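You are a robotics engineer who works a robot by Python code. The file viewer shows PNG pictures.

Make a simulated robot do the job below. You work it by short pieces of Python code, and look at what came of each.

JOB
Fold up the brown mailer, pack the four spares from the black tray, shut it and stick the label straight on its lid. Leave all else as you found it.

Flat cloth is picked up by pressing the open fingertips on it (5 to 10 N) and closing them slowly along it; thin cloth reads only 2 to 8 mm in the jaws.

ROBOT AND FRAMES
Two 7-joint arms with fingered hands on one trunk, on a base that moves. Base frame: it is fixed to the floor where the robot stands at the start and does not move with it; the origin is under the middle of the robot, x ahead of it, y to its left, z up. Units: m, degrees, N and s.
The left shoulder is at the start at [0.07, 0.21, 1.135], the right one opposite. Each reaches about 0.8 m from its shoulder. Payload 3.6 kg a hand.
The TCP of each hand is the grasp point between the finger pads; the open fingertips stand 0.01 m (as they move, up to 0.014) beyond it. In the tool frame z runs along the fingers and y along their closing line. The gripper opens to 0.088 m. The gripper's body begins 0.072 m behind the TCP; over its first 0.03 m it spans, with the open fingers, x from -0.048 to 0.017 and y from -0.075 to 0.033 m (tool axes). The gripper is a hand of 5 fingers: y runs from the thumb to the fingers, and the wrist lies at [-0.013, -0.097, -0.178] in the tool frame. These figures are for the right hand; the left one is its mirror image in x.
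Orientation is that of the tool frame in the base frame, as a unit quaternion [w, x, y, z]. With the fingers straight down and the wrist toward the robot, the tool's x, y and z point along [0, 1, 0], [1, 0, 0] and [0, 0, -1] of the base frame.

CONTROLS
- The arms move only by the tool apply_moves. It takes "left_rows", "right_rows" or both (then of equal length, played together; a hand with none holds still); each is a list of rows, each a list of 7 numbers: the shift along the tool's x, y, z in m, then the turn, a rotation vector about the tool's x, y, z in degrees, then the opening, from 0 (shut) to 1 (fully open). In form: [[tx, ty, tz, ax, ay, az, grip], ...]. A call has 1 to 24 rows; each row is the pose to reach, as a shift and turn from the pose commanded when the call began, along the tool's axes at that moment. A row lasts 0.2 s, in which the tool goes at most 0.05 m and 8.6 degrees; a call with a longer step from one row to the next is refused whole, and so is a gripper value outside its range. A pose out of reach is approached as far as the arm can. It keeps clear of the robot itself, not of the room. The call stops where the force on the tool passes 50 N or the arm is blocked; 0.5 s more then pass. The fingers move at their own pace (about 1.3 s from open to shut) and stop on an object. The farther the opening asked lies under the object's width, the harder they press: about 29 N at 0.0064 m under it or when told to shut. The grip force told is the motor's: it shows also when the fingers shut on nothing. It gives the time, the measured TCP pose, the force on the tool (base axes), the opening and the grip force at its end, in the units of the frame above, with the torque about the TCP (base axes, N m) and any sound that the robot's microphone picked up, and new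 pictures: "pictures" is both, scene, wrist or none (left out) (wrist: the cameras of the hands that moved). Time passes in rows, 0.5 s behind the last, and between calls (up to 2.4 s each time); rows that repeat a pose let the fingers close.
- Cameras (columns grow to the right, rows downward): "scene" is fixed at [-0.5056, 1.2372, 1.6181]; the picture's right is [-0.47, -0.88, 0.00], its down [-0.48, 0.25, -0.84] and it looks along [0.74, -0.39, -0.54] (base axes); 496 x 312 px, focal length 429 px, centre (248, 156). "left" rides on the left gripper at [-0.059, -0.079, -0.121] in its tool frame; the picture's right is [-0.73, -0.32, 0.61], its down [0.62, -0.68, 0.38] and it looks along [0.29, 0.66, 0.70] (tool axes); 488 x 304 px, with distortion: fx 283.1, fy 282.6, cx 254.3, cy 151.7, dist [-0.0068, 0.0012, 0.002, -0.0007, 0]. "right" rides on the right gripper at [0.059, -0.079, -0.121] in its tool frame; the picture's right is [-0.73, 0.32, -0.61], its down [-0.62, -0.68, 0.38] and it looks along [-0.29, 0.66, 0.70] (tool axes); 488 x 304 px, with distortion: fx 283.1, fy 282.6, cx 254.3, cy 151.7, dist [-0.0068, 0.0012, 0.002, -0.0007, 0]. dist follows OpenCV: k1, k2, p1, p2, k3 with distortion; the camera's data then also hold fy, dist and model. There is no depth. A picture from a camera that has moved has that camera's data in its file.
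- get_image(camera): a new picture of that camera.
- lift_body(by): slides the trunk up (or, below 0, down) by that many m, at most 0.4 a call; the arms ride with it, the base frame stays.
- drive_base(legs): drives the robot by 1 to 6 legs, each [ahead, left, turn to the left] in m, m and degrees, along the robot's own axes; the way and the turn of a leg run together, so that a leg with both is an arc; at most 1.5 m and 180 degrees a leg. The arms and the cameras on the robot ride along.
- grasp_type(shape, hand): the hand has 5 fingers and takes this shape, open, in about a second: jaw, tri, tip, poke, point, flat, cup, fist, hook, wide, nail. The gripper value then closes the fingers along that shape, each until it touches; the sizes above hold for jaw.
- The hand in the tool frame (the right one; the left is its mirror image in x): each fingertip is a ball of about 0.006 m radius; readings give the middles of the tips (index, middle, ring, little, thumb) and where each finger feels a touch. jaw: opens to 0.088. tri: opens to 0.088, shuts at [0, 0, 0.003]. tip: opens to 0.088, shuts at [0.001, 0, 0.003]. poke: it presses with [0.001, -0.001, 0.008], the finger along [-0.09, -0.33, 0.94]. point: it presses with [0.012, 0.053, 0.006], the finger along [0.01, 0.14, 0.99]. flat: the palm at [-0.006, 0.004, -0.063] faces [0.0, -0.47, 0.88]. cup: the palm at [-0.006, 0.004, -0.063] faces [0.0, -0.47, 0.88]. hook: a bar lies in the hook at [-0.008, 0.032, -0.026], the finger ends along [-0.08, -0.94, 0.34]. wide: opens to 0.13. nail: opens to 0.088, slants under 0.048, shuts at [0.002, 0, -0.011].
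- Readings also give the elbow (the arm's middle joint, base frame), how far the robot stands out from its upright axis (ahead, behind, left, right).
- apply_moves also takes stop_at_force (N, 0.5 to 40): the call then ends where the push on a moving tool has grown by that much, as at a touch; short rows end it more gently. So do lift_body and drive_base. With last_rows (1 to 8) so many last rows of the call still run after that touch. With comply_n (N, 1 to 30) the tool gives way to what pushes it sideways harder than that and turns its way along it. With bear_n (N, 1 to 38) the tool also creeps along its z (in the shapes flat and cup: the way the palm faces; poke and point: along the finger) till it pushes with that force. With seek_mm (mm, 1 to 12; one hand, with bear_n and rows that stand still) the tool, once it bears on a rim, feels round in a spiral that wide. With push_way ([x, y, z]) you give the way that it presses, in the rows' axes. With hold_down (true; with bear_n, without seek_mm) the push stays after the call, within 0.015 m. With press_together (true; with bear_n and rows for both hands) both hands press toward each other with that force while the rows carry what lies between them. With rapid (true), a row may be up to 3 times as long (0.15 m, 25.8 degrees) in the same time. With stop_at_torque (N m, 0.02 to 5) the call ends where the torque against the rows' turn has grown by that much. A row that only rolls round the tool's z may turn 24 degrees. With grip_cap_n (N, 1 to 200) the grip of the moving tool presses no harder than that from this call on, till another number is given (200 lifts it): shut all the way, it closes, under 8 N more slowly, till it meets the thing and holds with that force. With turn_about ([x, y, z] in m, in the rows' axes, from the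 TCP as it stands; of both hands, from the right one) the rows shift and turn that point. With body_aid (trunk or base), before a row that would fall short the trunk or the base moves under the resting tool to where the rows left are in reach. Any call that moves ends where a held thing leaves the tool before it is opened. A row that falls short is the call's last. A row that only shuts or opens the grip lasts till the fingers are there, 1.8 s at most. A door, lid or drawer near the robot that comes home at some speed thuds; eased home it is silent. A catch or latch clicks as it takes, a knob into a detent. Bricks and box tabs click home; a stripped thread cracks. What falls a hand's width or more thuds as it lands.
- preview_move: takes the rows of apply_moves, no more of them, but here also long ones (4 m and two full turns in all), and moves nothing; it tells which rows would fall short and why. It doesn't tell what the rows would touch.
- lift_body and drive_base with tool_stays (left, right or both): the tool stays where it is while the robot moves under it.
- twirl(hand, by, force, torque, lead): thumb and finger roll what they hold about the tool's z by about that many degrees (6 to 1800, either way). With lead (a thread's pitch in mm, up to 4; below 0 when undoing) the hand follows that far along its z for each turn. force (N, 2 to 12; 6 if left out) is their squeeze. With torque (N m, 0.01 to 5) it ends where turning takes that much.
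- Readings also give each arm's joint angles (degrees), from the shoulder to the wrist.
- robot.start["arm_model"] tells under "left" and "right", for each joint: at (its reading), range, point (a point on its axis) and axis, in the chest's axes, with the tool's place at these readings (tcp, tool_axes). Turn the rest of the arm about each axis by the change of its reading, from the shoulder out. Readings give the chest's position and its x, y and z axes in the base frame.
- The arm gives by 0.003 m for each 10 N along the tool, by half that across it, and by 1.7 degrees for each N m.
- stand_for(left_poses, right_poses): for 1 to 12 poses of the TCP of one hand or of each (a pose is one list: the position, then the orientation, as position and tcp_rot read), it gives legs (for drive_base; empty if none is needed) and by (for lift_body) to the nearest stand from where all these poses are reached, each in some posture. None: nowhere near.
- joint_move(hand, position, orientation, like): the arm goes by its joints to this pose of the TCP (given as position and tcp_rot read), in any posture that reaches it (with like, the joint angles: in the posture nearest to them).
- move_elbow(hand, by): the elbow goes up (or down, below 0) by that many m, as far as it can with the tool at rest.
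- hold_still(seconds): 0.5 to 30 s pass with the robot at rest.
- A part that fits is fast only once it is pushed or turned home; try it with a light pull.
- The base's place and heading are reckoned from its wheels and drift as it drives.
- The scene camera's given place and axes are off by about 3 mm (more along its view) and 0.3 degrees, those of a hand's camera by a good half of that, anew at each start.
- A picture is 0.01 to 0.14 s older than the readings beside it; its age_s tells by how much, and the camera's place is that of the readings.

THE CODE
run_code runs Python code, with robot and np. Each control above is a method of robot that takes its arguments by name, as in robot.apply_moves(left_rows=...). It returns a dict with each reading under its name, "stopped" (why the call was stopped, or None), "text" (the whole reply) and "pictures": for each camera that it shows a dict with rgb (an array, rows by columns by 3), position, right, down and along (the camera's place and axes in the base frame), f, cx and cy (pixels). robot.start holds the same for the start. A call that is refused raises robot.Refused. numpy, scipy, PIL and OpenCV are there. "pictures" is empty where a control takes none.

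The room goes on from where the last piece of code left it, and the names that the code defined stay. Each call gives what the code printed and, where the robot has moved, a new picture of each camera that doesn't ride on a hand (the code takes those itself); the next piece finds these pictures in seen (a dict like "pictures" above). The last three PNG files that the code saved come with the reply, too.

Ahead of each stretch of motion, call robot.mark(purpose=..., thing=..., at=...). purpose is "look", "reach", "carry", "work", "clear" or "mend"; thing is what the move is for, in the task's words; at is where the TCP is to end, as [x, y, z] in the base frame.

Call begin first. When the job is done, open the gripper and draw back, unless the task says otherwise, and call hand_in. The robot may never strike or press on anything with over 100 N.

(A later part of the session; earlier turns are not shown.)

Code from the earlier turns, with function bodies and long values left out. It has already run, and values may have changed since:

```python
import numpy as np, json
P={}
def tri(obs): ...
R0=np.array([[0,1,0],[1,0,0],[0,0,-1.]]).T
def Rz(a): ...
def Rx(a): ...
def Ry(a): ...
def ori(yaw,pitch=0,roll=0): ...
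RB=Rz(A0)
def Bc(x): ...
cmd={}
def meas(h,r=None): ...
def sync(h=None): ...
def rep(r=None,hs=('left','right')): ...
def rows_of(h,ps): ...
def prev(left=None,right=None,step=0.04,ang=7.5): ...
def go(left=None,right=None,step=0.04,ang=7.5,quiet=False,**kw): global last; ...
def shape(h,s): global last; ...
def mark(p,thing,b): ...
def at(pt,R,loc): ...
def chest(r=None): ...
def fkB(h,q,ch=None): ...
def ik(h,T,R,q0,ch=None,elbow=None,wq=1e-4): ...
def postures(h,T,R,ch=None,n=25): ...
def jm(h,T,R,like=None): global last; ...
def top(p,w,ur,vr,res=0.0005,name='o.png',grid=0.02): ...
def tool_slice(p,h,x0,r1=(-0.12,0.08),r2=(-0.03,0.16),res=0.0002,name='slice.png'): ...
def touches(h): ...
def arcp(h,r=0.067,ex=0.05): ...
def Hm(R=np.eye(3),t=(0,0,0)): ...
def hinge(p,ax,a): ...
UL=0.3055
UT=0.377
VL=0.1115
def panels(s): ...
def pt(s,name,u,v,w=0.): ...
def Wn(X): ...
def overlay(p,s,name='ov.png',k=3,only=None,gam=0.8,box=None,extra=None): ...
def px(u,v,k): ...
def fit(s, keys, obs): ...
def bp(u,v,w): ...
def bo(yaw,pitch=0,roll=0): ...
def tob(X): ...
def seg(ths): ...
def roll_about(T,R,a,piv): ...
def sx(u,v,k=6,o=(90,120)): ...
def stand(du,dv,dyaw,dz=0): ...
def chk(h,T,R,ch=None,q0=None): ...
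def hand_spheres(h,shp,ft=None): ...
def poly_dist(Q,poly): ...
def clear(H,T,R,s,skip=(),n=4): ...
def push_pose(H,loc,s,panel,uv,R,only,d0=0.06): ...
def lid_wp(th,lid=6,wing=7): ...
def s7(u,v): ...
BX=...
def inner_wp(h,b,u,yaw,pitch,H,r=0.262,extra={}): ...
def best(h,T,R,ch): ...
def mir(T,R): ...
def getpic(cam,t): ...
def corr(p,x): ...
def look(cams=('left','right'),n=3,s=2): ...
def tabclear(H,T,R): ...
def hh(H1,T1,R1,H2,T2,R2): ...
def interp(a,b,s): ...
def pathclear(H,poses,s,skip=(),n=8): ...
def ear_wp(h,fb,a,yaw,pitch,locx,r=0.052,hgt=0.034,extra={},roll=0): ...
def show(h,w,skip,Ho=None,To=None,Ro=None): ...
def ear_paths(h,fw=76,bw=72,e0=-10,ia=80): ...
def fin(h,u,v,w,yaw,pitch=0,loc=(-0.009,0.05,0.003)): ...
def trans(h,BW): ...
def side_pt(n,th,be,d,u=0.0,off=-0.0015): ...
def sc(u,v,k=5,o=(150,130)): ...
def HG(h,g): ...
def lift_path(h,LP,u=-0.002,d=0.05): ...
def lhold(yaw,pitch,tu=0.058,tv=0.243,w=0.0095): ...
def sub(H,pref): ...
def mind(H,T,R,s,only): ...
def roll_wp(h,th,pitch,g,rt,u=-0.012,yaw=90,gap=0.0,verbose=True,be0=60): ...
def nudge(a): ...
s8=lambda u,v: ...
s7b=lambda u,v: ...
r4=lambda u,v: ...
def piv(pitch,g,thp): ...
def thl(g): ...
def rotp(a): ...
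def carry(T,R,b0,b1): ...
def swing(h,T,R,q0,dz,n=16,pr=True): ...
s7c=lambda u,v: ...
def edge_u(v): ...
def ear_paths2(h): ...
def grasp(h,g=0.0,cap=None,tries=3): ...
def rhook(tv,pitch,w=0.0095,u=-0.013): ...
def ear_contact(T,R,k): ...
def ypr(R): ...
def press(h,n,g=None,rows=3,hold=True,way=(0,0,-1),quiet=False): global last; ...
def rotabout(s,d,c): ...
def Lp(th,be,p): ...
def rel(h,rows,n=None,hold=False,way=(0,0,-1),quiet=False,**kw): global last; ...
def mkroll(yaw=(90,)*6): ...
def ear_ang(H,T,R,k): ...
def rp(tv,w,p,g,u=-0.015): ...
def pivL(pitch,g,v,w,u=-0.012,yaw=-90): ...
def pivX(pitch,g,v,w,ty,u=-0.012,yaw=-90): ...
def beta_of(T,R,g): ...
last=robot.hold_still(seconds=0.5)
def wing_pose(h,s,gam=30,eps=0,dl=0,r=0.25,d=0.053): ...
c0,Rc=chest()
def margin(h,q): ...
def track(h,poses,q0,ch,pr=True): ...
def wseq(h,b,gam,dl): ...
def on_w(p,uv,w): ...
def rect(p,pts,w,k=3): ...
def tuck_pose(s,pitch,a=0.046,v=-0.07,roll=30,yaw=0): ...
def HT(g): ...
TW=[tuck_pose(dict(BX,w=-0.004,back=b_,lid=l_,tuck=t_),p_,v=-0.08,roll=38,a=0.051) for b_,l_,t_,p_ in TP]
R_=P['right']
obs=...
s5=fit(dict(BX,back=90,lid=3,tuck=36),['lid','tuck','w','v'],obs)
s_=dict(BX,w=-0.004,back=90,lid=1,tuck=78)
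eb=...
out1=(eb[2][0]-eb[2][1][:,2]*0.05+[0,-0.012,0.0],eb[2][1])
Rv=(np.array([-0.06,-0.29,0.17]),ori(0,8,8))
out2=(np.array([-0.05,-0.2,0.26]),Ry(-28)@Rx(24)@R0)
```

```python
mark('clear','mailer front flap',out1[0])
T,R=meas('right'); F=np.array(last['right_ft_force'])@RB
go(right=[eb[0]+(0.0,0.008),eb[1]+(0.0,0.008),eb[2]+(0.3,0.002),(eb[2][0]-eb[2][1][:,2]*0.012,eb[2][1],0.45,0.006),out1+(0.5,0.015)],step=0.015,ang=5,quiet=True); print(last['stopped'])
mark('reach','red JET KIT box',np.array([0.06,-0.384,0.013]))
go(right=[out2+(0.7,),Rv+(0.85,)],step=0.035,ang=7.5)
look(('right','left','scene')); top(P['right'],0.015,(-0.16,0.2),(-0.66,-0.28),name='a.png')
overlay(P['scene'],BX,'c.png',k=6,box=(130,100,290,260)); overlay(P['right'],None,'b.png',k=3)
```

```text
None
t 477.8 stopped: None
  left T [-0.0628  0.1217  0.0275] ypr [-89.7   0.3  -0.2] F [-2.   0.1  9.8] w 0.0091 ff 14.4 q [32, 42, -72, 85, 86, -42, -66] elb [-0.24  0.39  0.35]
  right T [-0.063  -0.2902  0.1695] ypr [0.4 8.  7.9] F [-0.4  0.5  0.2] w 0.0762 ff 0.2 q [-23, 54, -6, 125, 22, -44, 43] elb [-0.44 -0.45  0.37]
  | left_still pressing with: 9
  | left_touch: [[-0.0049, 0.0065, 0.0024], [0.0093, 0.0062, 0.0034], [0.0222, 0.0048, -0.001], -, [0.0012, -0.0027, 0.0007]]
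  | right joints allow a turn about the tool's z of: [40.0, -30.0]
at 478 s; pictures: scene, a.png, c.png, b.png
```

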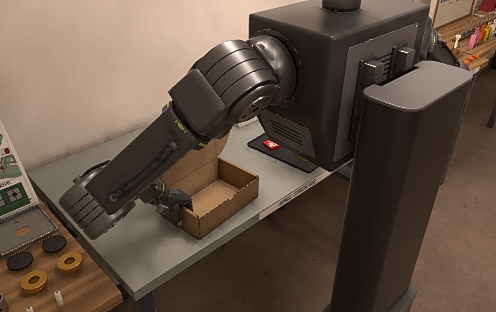

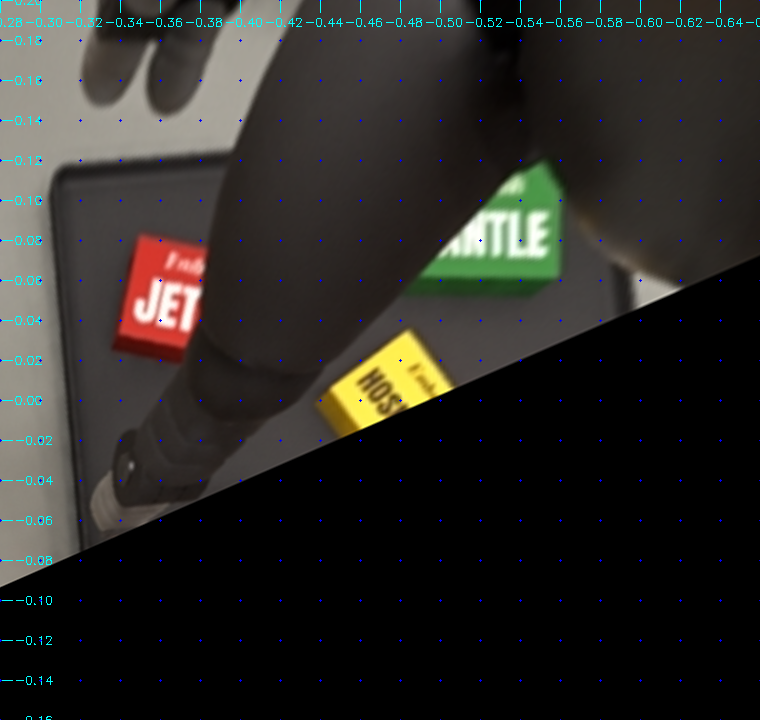

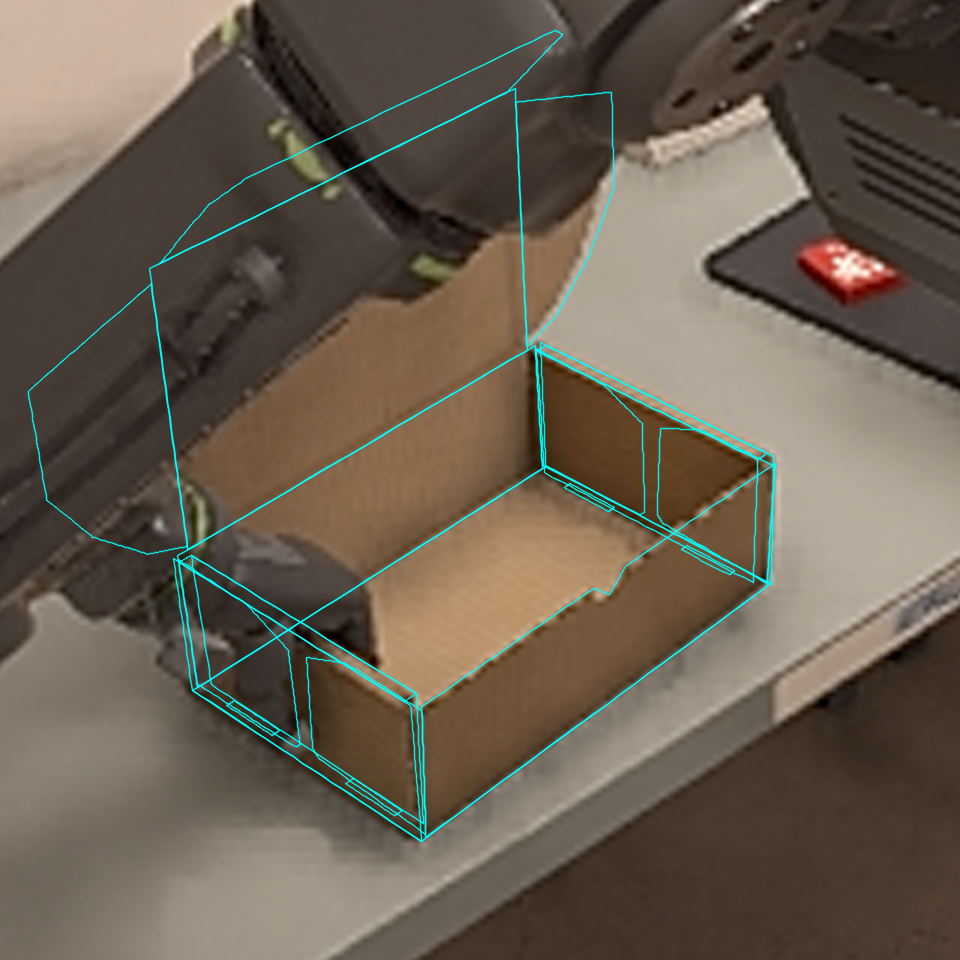

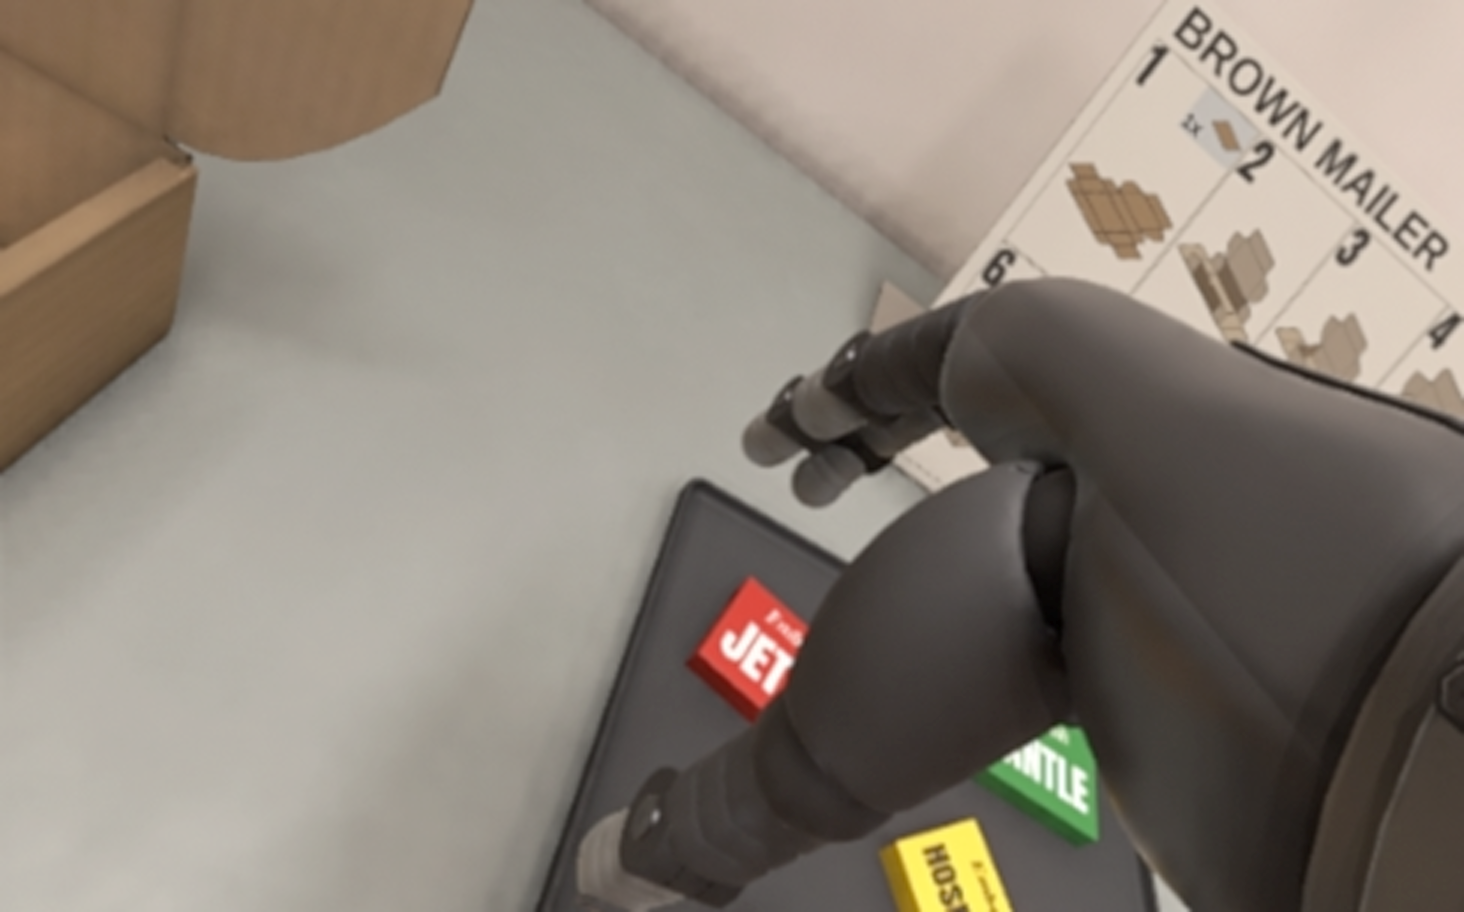

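```python
Rv_pic=P['right']
prev(right=[(np.array([0.092,-0.518,0.1]),ori(0,0,5)),(np.array([0.092,-0.518,0.014]),ori(0,0,5))])
prev(right=[(np.array([0.092,-0.518,0.1]),ori(0,2,10)),(np.array([0.092,-0.518,0.014]),ori(0,2,10))])
Lw0=wing_pose('left',BX,35,35,15); Lh=(Lw0[0]-Lw0[1][:,2]*0.075,Lw0[1])
T,R=meas('left')
Lout=[(T+[0,0,0.002],R,0.3),(T+[0,0,0.03],R,0.4),(T+[0,0.003,0.075],R,0.45),(np.array([-0.05,0.17,0.17]),ori(-105,-3,12),0.55),(np.array([-0.005,0.215,0.245]),ori(-128,-8,26),0.65),Lh+(0.7,)]
print(Lh[0],ypr(Lh[1]))
pathclear(HG('left',0.6),Lout[1:],BX)
prev(left=Lout)
```

```text
11 rows; right hand would fall short: row 10, 11 (row 10: the arm is stretched; short by 0.022 m and 0.0 degrees; the last pose is in reach with the trunk moved by -0.15 m; with body_aid the robot looks for a place from which the rows are in reach)
right fingertips at the last pose, as now bent (base frame): [[0.72, 0.433, 0.828], [0.724, 0.419, 0.828], [0.683, 0.388, 0.877], [0.684, 0.379, 0.881], [0.639, 0.4, 0.829]]
11 rows; right hand would fall short: row 9, 10, 11 (row 9: the arm is stretched; short by 0.009 m and 0.0 degrees; the last pose is in reach with the trunk moved by -0.2 m; with body_aid the robot looks for a place from which the rows are in reach)
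right fingertips at the last pose, as now bent (base frame): [[0.72, 0.433, 0.831], [0.724, 0.42, 0.829], [0.682, 0.384, 0.874], [0.684, 0.374, 0.878], [0.639, 0.401, 0.827]]
[-0.0190329   0.19480493  0.23720493] [-140.  -15.   35.]
  seg 0 (0.0152, 'iL', 'f0_1.0', [-0.018, 0.202, -0.024]) tab (0.0448, 'f1_1.0')
  seg 1 (0.0191, 'iL', 'f0_1.0', [-0.018, 0.191, -0.023]) tab (0.0898, 'f1_1.0')
  seg 2 (0.0342, 'wL', 'f3_1.0', [0.301, 0.142, 0.039]) tab (0.1546, 'f0_1.0')
  seg 3 (0.0377, 'tuck', 'f3_1.0', [0.36, 0.145, 0.019]) tab (0.2161, 'f0_1.0')
13 rows; every row is in reach
left fingertips at the last pose, as now bent (base frame): [[0.368, 1.059, 1.048], [0.377, 1.054, 1.056], [0.384, 1.049, 1.066], [0.386, 1.044, 1.082], [0.376, 1.073, 1.056]]
at 478 s; pictures: scene
```

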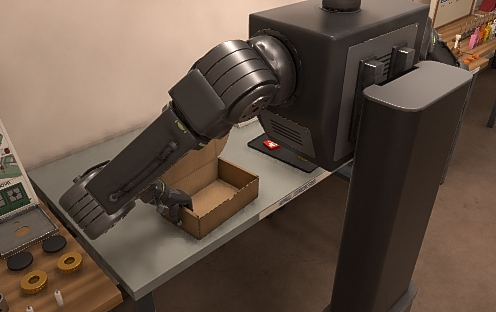

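```python
T,R=meas('left'); F=np.array(last['left_ft_force'])@RB; cmd['left']=(T-R@((R.T@F)*np.array([0.00015,0.00015,0.0003])),R); sync('right')
Lwait=(np.array([-0.005,0.255,0.28]),ori(-132,-12,32))
Lout=[(T+[0,0,0.001],R,0.3,0.001),(T+[0,0,0.03],R,0.4,0.015),(T+[0,0.003,0.075],R,0.45),(np.array([-0.05,0.18,0.18]),ori(-106,-4,12),0.55),Lwait+(0.7,)]
pathclear(HG('left',0.6),Lout[1:]+[(Lwait[0]-[0,0,0.08],Lwait[1])],BX)
Jh=(np.array([0.047,-0.381,0.075]),ori(-12,0))
mark('reach','red JET KIT box',np.array([0.05,-0.381,0.014]))
go(left=Lout,right=[(np.array([0.0,-0.35,0.125]),ori(-7,3,3),0.85),Jh+(0.85,)],step=0.03,ang=7)
look(('right','left','scene')); top(P['right'],0.015,(-0.06,0.2),(-0.62,-0.28),name='a.png')
overlay(P['scene'],BX,'c.png',k=6,box=(130,100,290,260)); overlay(P['right'],None,'b.png',k=3)
```

```text
seg 0 (0.0152, 'iL', 'f0_1.0', [-0.018, 0.202, -0.024]) tab (0.0448, 'f1_1.0')
  seg 1 (0.0191, 'iL', 'f0_1.0', [-0.018, 0.191, -0.023]) tab (0.0898, 'f1_1.0')
  seg 2 (0.0405, 'wL', 'f3_1.0', [0.297, 0.15, 0.045]) tab (0.1641, 'f0_1.0')
  seg 3 (0.0323, 'wL', 'f2_1.0', [0.278, 0.207, 0.026]) tab (0.18, 'f0_1.0')
t 482.7 stopped: None
  left T [-0.0067  0.2513  0.2784] ypr [-132.   -12.    31.9] F [0.7 0.5 0.1] w 0.0586 ff 0.0 q [43, 74, -55, 111, 109, -60, -114] elb [-0.29  0.5   0.48]
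  right T [ 0.046  -0.3831  0.0738] ypr [-12.2  -0.3   0.2] F [ 0.6 -0.3 -0.3] w 0.0762 ff 0.0 q [9, 42, -22, 84, 25, -47, 31] elb [-0.33 -0.4   0.32]
  | left joints allow a turn about the tool's z of: [140.0, -60.0]
  | right joints allow a turn about the tool's z of: [120.0, -90.0]
at 483 s; pictures: scene, a.png, c.png, b.png
```

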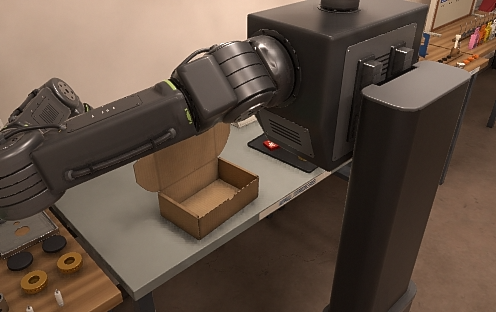

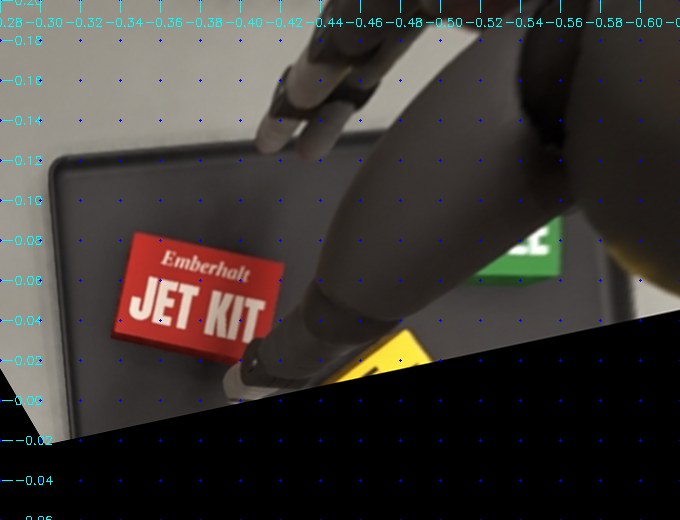

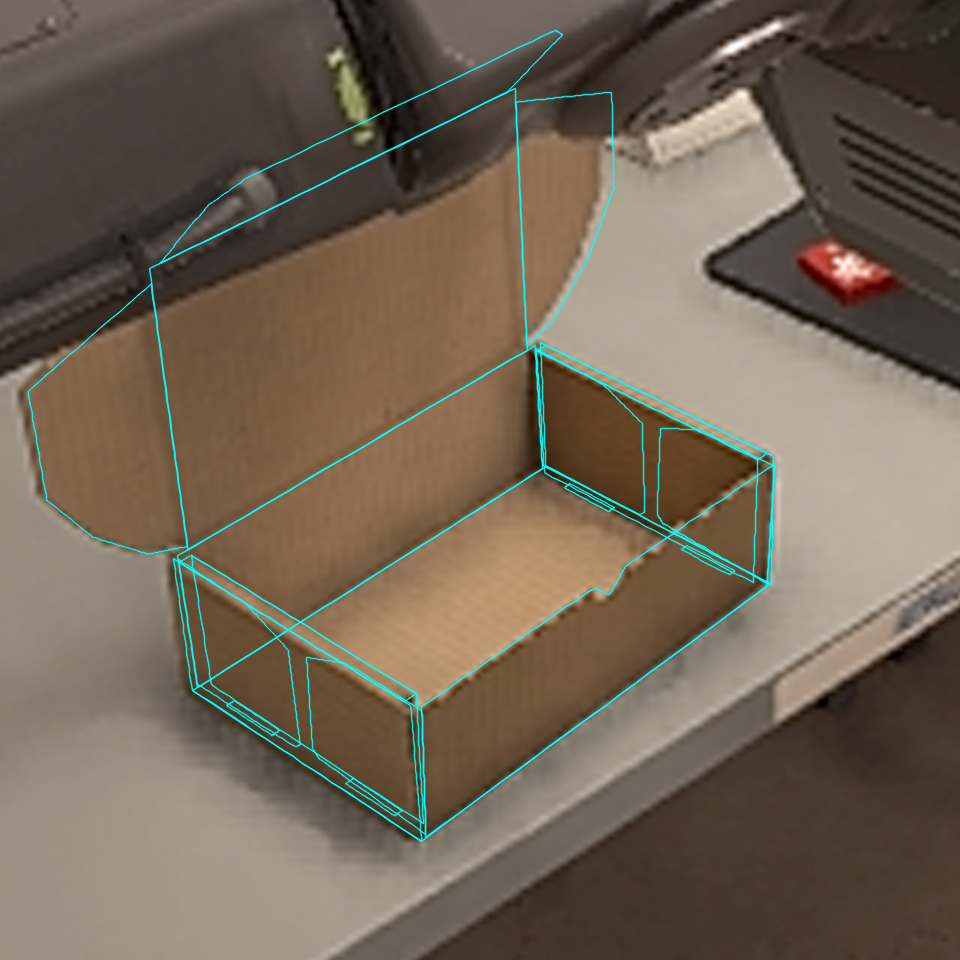

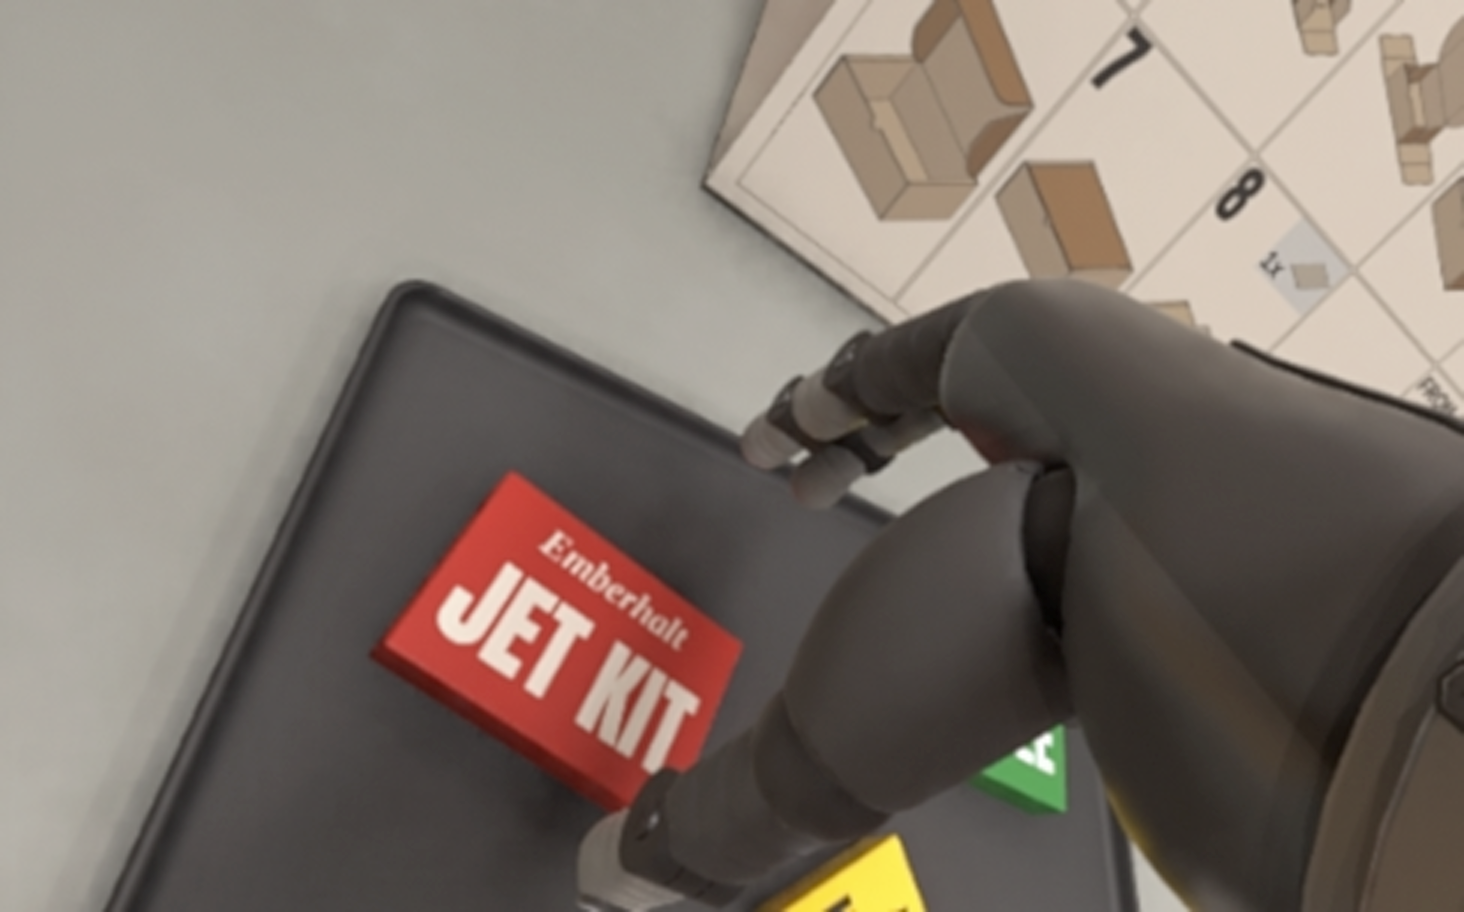

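```python
Jp=P['right']
for nm,a,b in (('J fl',(751,577),(512,470)),('J nl',(696,648),(383,641)),('J nlb',(686,663),(370,655)),('M nr',(1098,840),(1066,809)),('H far',(974,818),(896,835))):
    X,e=tri([(Rv_pic,*px(*a,3)),(Jp,*px(*b,3))]); print(nm,Bc(X).round(4),e)
for w in (0.015,0.018):
    a,b,c=[on_w(Jp,px(*q,3),w) for q in ((383,641),(512,470),(742,645))]; print(w,((a+c)/2).round(4),np.linalg.norm(b-a).round(4),np.linalg.norm(c-b).round(4),np.degrees(np.arctan2(*(b-a)[1::-1])).round(1),np.degrees(np.arctan2(*(c-b)[1::-1])).round(1))
print(last['right_fingertips'])
```

```text
J fl [ 0.0846 -0.3492  0.0134] [0.0015, 0.0015]
J nl [ 0.0346 -0.3371  0.0153] [0.0006, 0.0006]
J nlb [ 0.0341 -0.3383  0.0044] [0.0013, 0.0013]
M nr [ 0.0647 -0.5633  0.0122] [0.0003, 0.0003]
H far [ 0.0358 -0.4842  0.0142] [0.0002, 0.0002]
0.015 [ 0.0514 -0.3792  0.015 ] 0.0505 0.0761 -12.5 -102.4
0.018 [ 0.0502 -0.378   0.018 ] 0.0497 0.0749 -12.5 -102.4
[[0.0073, 0.0433, 0.0039], [-0.0072, 0.0425, 0.0027], [-0.0206, -0.0053, -0.0469], [-0.0298, -0.007, -0.0516], [0.0003, -0.0444, 0.0036]]
at 483 s; pictures: none, as the robot has not moved
```

```python
sync('right')
Jg=(np.array([0.0517,-0.380,0.0148]),ori(-12.5,0))
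go(right=[(Jg[0]+[0,0,0.02],Jg[1],0.78,0.02),Jg+(0.78,0.006)],step=0.02,quiet=True,stop_at_force=4,grip_cap_n=12); rep(last,['right'])
r=grasp('right',0.4,12); rep(last,['right'])
for u_ in (0.022,0.026):
    for p_ in (0,4):
        print(u_,p_,[x[:3] for x in clear(HT(0.6),bp(u_,-0.052,0.015),bo(0,p_),BX,skip=('base',),n=3)])
```

```text
t 485.6 stopped: None
  right T [ 0.0517 -0.3785  0.0148] ypr [-12.7   0.2  -0.1] F [-0.  -0.4 -0.2] w 0.0717 ff 0.1 q [12, 35, -24, 70, 21, -37, 29] elb [-0.32 -0.38  0.31]
  | right joints allow a turn about the tool's z of: [100.0, -20.0]
right width 0.0441 force 12.0 t 486.9 touch [[0.0067, 0.0238, 0.0033], [-0.0051, 0.0226, 0.0029], None, None, [0.0, -0.0267, 0.0025]]
t 486.9 stopped: None
  right T [ 0.0515 -0.3787  0.0144] ypr [-12.7   0.1  -0.2] F [0.9 0.6 0.2] w 0.0441 ff 12.0 q [12, 35, -24, 70, 21, -37, 29] elb [-0.32 -0.37  0.31]
  | left_mean force: [0.08, 0.31, -0.04]
  | right_mean force: [-0.01, -0.03, 0.48]
  | right_touch: [[0.0067, 0.0238, 0.0033], [-0.0051, 0.0226, 0.0029], -, -, [0.0, -0.0267, 0.0025]]
  | right joints allow a turn about the tool's z of: [100.0, -20.0]
0.022 0 [(0.0017, 'back', 'f1_0.5'), (0.0055, 'table', 'th_1.0'), (0.0139, 'iR', 'palm')]
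0.022 4 [(0.0033, 'table', 'th_1.0'), (0.0041, 'back', 'f1_0.5'), (0.014, 'iR', 'palm')]
0.026 0 [(-0.0023, 'back', 'f1_0.5'), (0.0055, 'table', 'th_1.0'), (0.0123, 'lid', 'f1_0.1')]
0.026 4 [(0.0001, 'back', 'f1_0.5'), (0.0033, 'table', 'th_1.0'), (0.0134, 'lid', 'f1_0.2')]
at 487 s; pictures: scene
```

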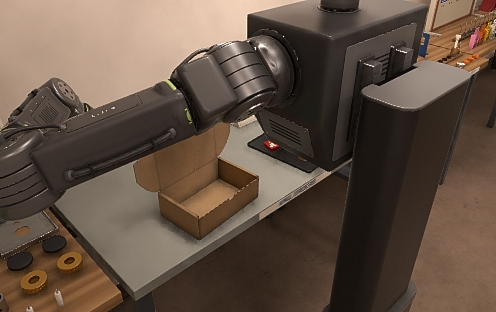

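```python
def carry_in(wps,Tp,Rp,g,thing):
    mark('carry',thing,Tp)
    go(right=[w+(g,) for w in wps]+[(Tp+[0,0,0.035],Rp,g,0.025),(Tp+[0,0,0.007],Rp,g,0.014)],step=0.04,ang=8,quiet=True); print(last['stopped'],last['right_grip_width'],last['right_finger_force'])
    if last['stopped']: return
    go(right=[(Tp+[0,0,-0.003],Rp,g)],step=0.003,quiet=True,stop_at_force=2.5); rep(last,['right'])
Tp=bp(0.021,-0.052,0.0148); Rp=bo(0,0)
wps=[(cmd['right'][0]+[-0.002,0.002,0.03],cmd['right'][1]),(np.array([0.01,-0.33,0.1]),ori(-7,0)),(bp(0.0,-0.21,0.125),bo(-3,0)),(bp(0.008,-0.1,0.122),bo(0,0)),(bp(0.016,-0.056,0.095),bo(0,0))]
pathclear(HT(0.55),wps+[(Tp,Rp)],BX,skip=('base',))
prev(right=wps+[(Tp,Rp)])
carry_in(wps,Tp,Rp,0.4,'red JET KIT box')
look(('right','scene')); overlay(P['scene'],BX,'c.png',k=6,box=(130,100,290,260)); overlay(P['right'],BX,'b.png',k=2)
```

```text
seg 0 (0.1262, 'wR', 'cam', [0.275, -0.282, 0.106]) tab (0.0353, 'th_1.0')
  seg 1 (0.0409, 'wR', 'f0_0.5', [0.232, -0.205, 0.041]) tab (0.0905, 'th_1.0')
  seg 2 (0.0172, 'lid', 'f1_0.5', [0.229, -0.108, 0.024]) tab (0.1125, 'th_1.0')
  seg 3 (0.0092, 'lid', 'f1_0.5', [0.202, -0.064, 0.016]) tab (0.0855, 'th_1.0')
  seg 4 (0.0036, 'back', 'f1_0.5', [0.121, -0.06, 0.011]) tab (0.0053, 'th_1.0')
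16 rows; every row is in reach
right fingertips at the last pose, as now bent (base frame): [[0.47, 0.855, 0.83], [0.475, 0.841, 0.83], [0.45, 0.817, 0.882], [0.452, 0.808, 0.887], [0.419, 0.827, 0.83]]
None 0.0422 12.1
t 492.6 stopped: stopped in row 4 (right hand): the force on the tool changed by as much as was asked; the commanded pose now lies on the row's line, as far along as the tool got
  right T [-0.0126 -0.0437  0.0135] ypr [ 5.   0.1 -0.5] F [-0.6 -0.7 -0.5] w 0.0422 ff 12.0 q [8, 11, -45, 86, -12, -55, 46] elb [-0.33 -0.25  0.25]
  | right_touch: [[0.0082, 0.0223, 0.0031], [-0.0073, 0.0222, 0.0033], -, -, [-0.0002, -0.0277, 0.0015]]
  | right joints allow a turn about the tool's z of: [40.0, -140.0]
  | stopped in row 4 (right hand): the force on the tool changed by as much as was asked; the commanded pose now lies on the row's line, as far along as the tool got
at 493 s; pictures: scene, scene.png, c.png, b.png
```

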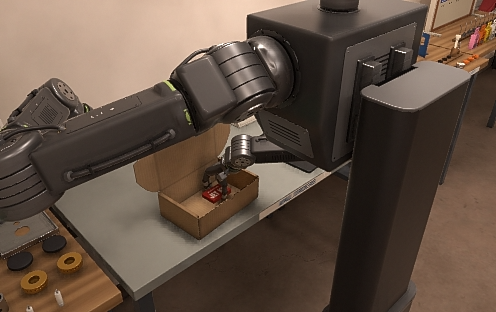

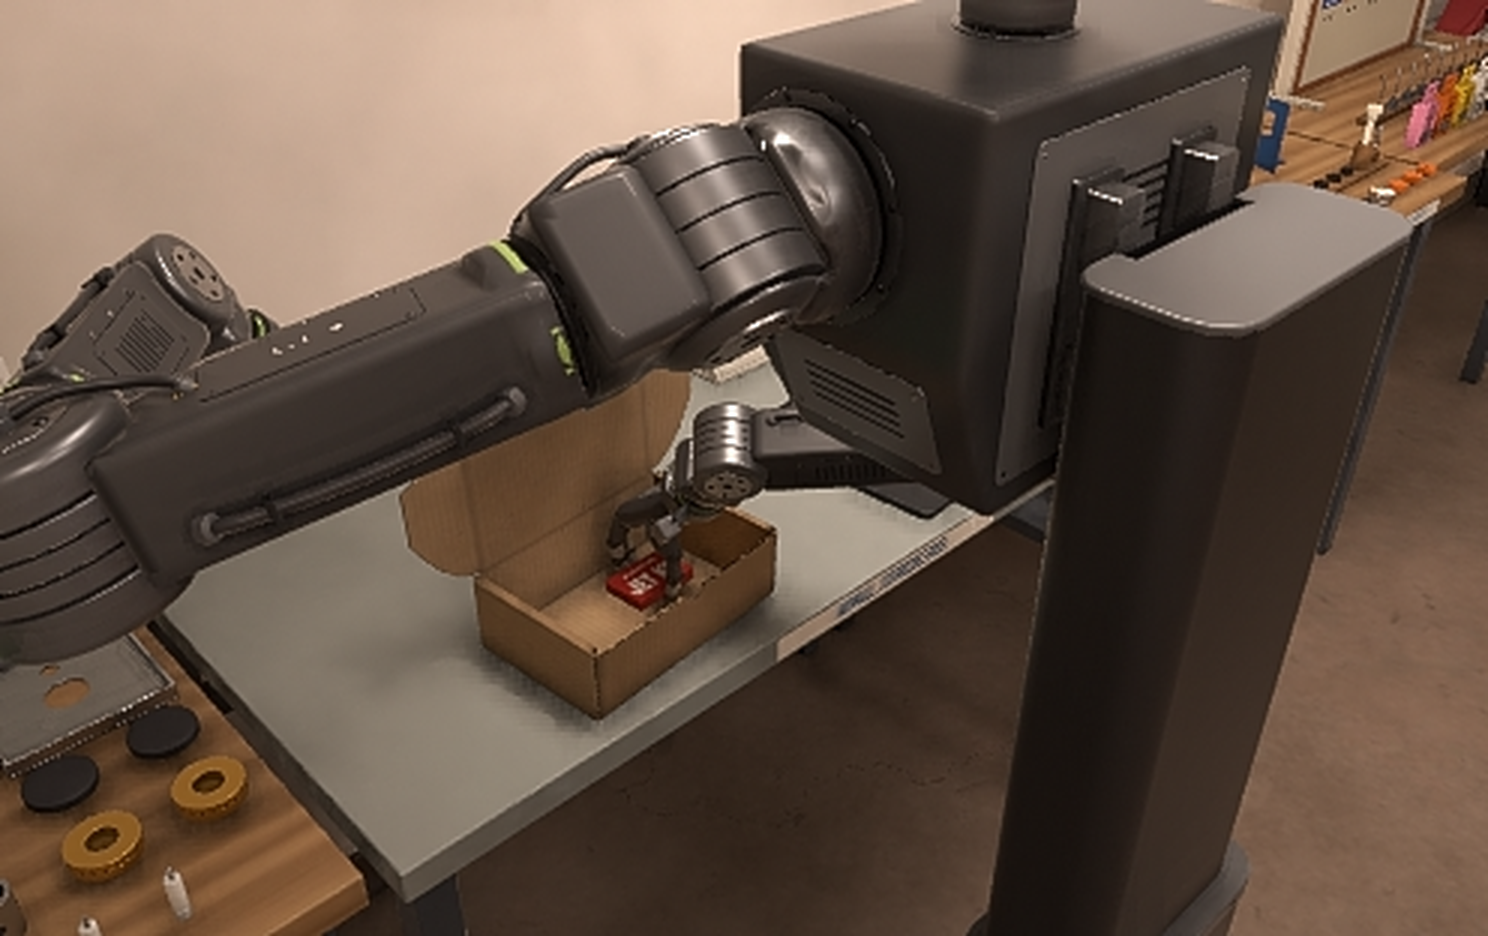

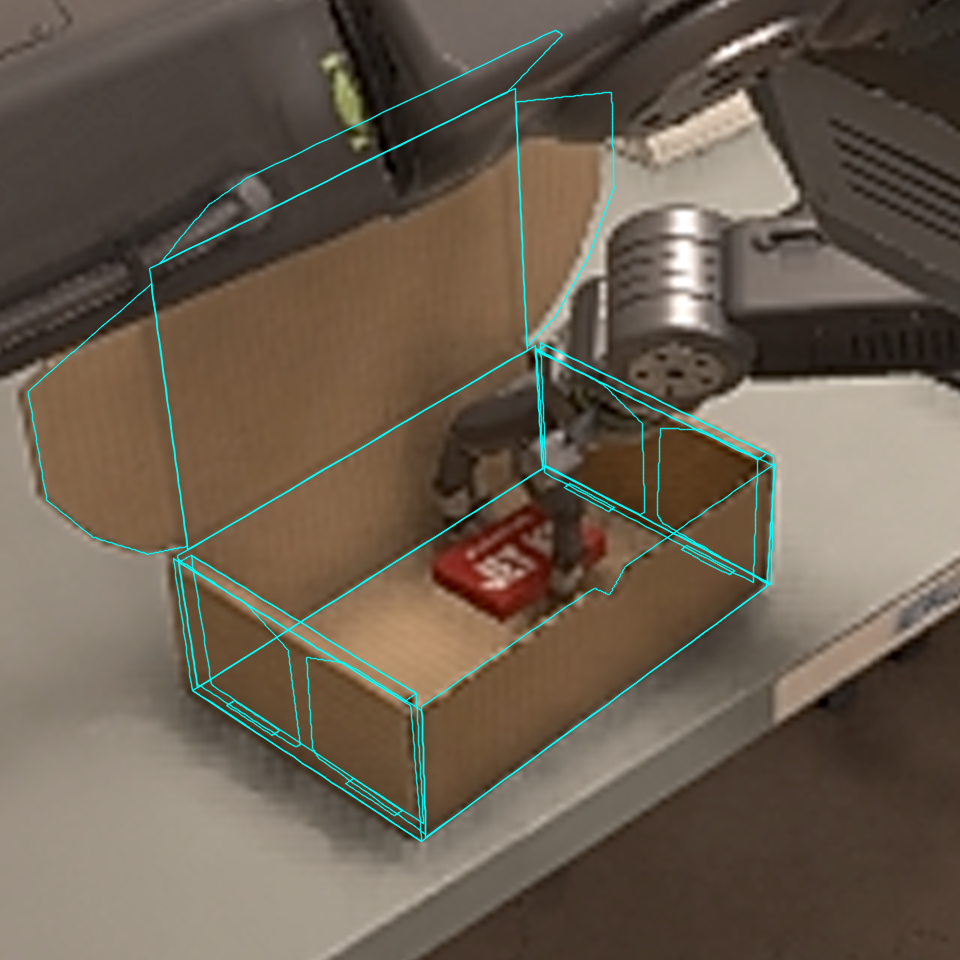

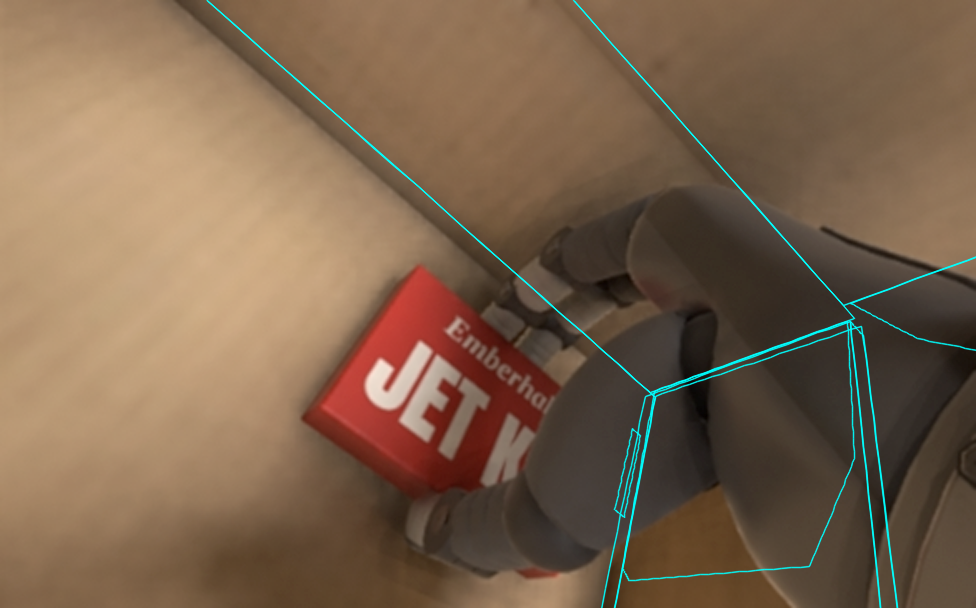

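```python
def let_go(g,shift,up=0.1):
    sync('right'); T,R=cmd['right']; s=Rz(BX['yaw'])@np.array(shift,float)
    return [(T+s*0.5+[0,0,0.0005],R,g),(T+s+[0,0,0.002],R,g,0.001),(T+s*1.5+[0,0,0.03],R,g,0.015)]
lg=let_go(0.66,(-0.003,0,0))
mark('clear','red JET KIT box',bp(0.005,-0.07,0.11))
Mh=(np.array([0.075,-0.508,0.135]),ori(0,0,4))
wps=[(bp(0.006,-0.062,0.095),bo(0,0),0.68),(bp(-0.002,-0.12,0.125),bo(-1,0),0.72),(bp(-0.004,-0.23,0.135),bo(-3,0,1),0.78),(np.array([0.03,-0.38,0.14]),ori(1,0,2),0.8),Mh+(0.82,)]
pathclear(HT(0.75),lg[1:]+wps,BX,skip=('base',))
go(right=lg+wps[:2],step=0.035,ang=8,quiet=True); print(last['stopped'])
mark('reach','green MANTLE box',np.array([0.092,-0.52,0.014]))
go(right=wps[2:],step=0.045,ang=8,quiet=True); print(last['stopped'])
last=robot.lift_body(by=-0.08); sync(); rep(last)
look(('right','scene')); top(P['right'],0.0135,(-0.02,0.2),(-0.64,-0.4),name='a.png',res=0.0003); overlay(P['right'],None,'b.png',k=3); overlay(P['scene'],BX,'c.png',k=6,box=(130,100,290,260))
```

```text
seg 0 (-0.0003, 'back', 'f1_0.5', [0.124, -0.058, 0.007]) tab (0.006, 'th_1.0')
  seg 1 (0.0017, 'back', 'f1_0.5', [0.152, -0.058, 0.009]) tab (0.034, 'th_1.0')
  seg 2 (0.0158, 'lid', 'f1_0.5', [0.204, -0.07, 0.023]) tab (0.0855, 'th_1.0')
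  seg 3 (0.0239, 'wR', 'f1_0.5', [0.234, -0.129, 0.031]) tab (0.1155, 'th_1.0')
  seg 4 (0.0553, 'wR', 'f0_0.6', [0.234, -0.226, 0.041]) tab (0.1255, 'th_1.0')
  seg 5 (0.1814, 'wR', 'cam', [0.345, -0.326, 0.122]) tab (0.1255, 'f1_1.0')
None
None
t 500.1 stopped: None
  left T [-0.006   0.2527  0.1994] ypr [-132.   -12.    31.9] F [0.4 0.1 1. ] w 0.0586 ff 0.1 q [43, 75, -54, 112, 109, -60, -114] elb [-0.29  0.5   0.41]
  right T [ 0.0733 -0.5104  0.0519] ypr [0.1 0.1 4.2] F [ 0.2  0.2 -0.8] w 0.0726 ff 0.0 q [24, 52, -22, 59, 74, -44, -21] elb [-0.3  -0.44  0.3 ]
at 500 s; pictures: scene, a.png, b.png, c.png
```

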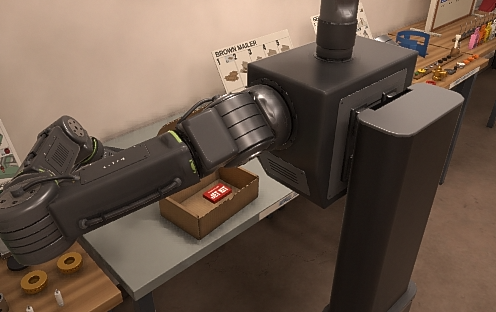

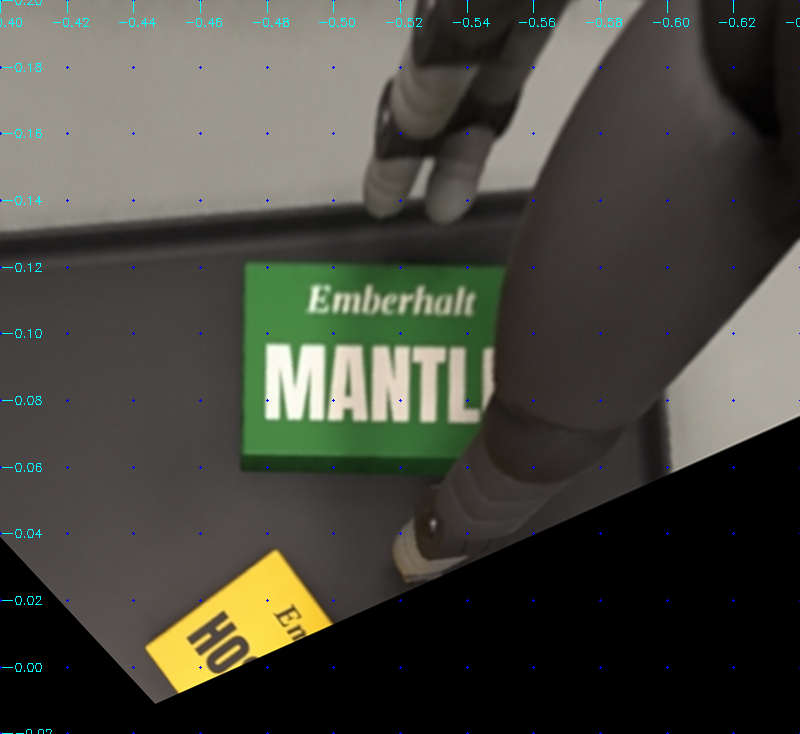

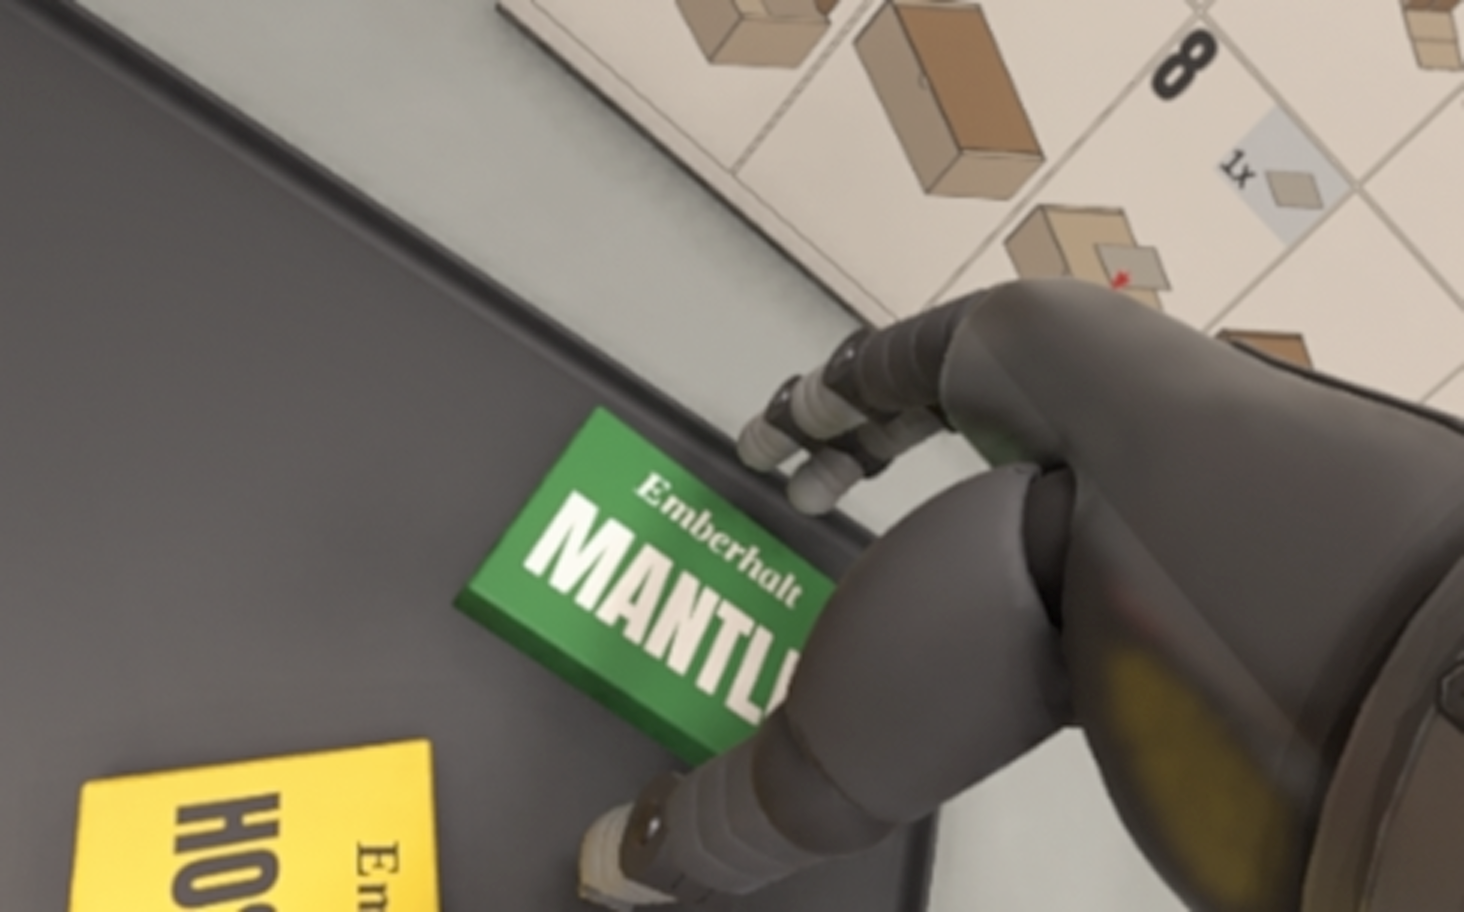

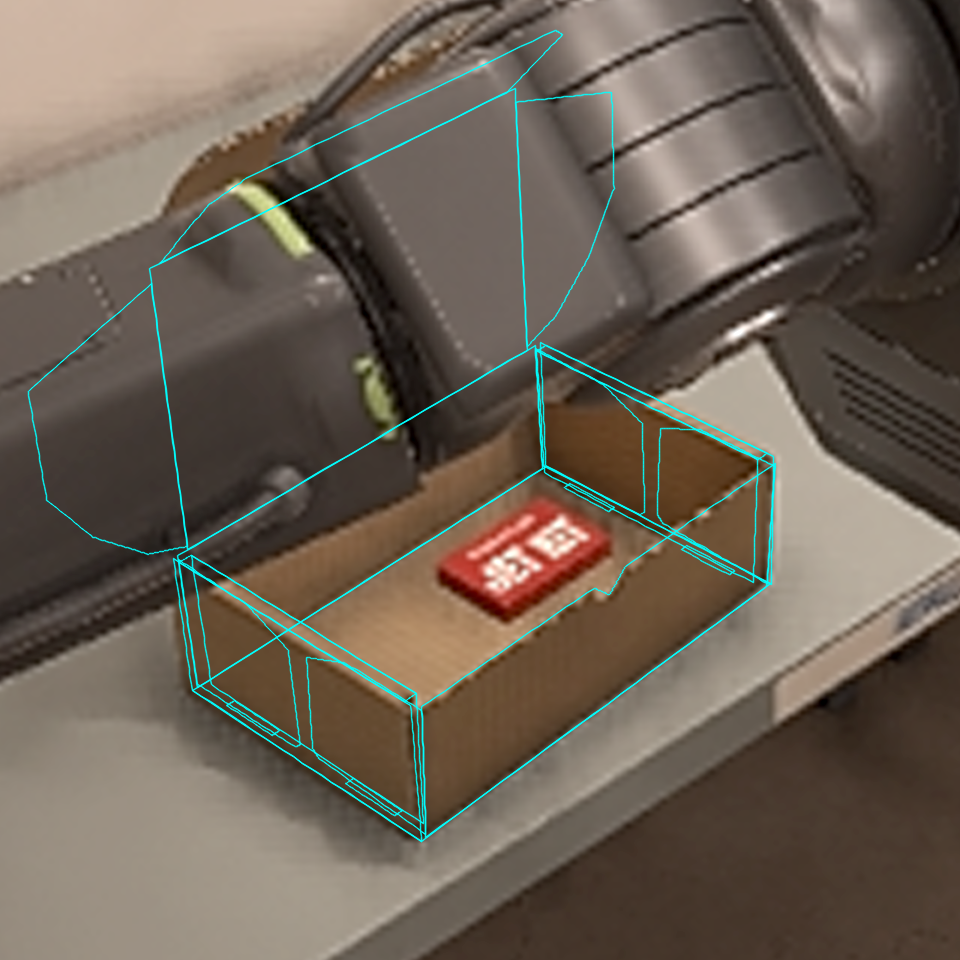

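```python
Mg=(np.array([0.0895,-0.517,0.0148]),ori(-0.5,0,2))
prev(right=[Mg])
go(right=[(Mg[0]+[-0.001,0,0.02],Mg[1],0.78,0.012),Mg+(0.78,0.005)],step=0.02,quiet=True,stop_at_force=3,grip_cap_n=12); rep(last,['right'])
if not last['stopped']:
    r=grasp('right',0.45,12); rep(last,['right'])
look(('right',))
```

```text
2 rows; every row is in reach
right fingertips at the last pose, as now bent (base frame): [[0.718, 0.435, 0.83], [0.722, 0.42, 0.83], [0.68, 0.392, 0.88], [0.681, 0.383, 0.885], [0.638, 0.404, 0.832]]
t 502.5 stopped: None
  right T [ 0.0884 -0.5167  0.014 ] ypr [-0.7 -0.1  1.9] F [-0.1 -0.6  0.6] w 0.0676 ff 0.0 q [30, 45, -24, 45, 72, -41, -30] elb [-0.26 -0.42  0.29]
  | right_touch: [-, [-0.0115, 0.0413, 0.01], -, -, -]
  | right joints allow a turn about the tool's z of: [100.0, -10.0]
right width 0.0488 force 12.1 t 504.0 touch [[0.0071, 0.028, 0.0032], [-0.0063, 0.0274, 0.0028], None, None, [0.0001, -0.0274, 0.0019]]
t 504.0 stopped: None
  right T [ 0.0882 -0.5165  0.0135] ypr [-0.7 -0.1  1.9] F [ 0.5 -0.5  0.8] w 0.0488 ff 12.1 q [30, 45, -24, 45, 72, -41, -30] elb [-0.26 -0.42  0.29]
  | left_mean force: [0.06, 0.08, 0.12]
  | right_mean force: [-0.06, 0.09, 0.74]
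  | right_touch: [[0.0071, 0.028, 0.0032], [-0.0063, 0.0274, 0.0028], -, -, [0.0001, -0.0274, 0.0019]]
  | right joints allow a turn about the tool's z of: [100.0, -10.0]
at 504 s; pictures: scene, right.png
```

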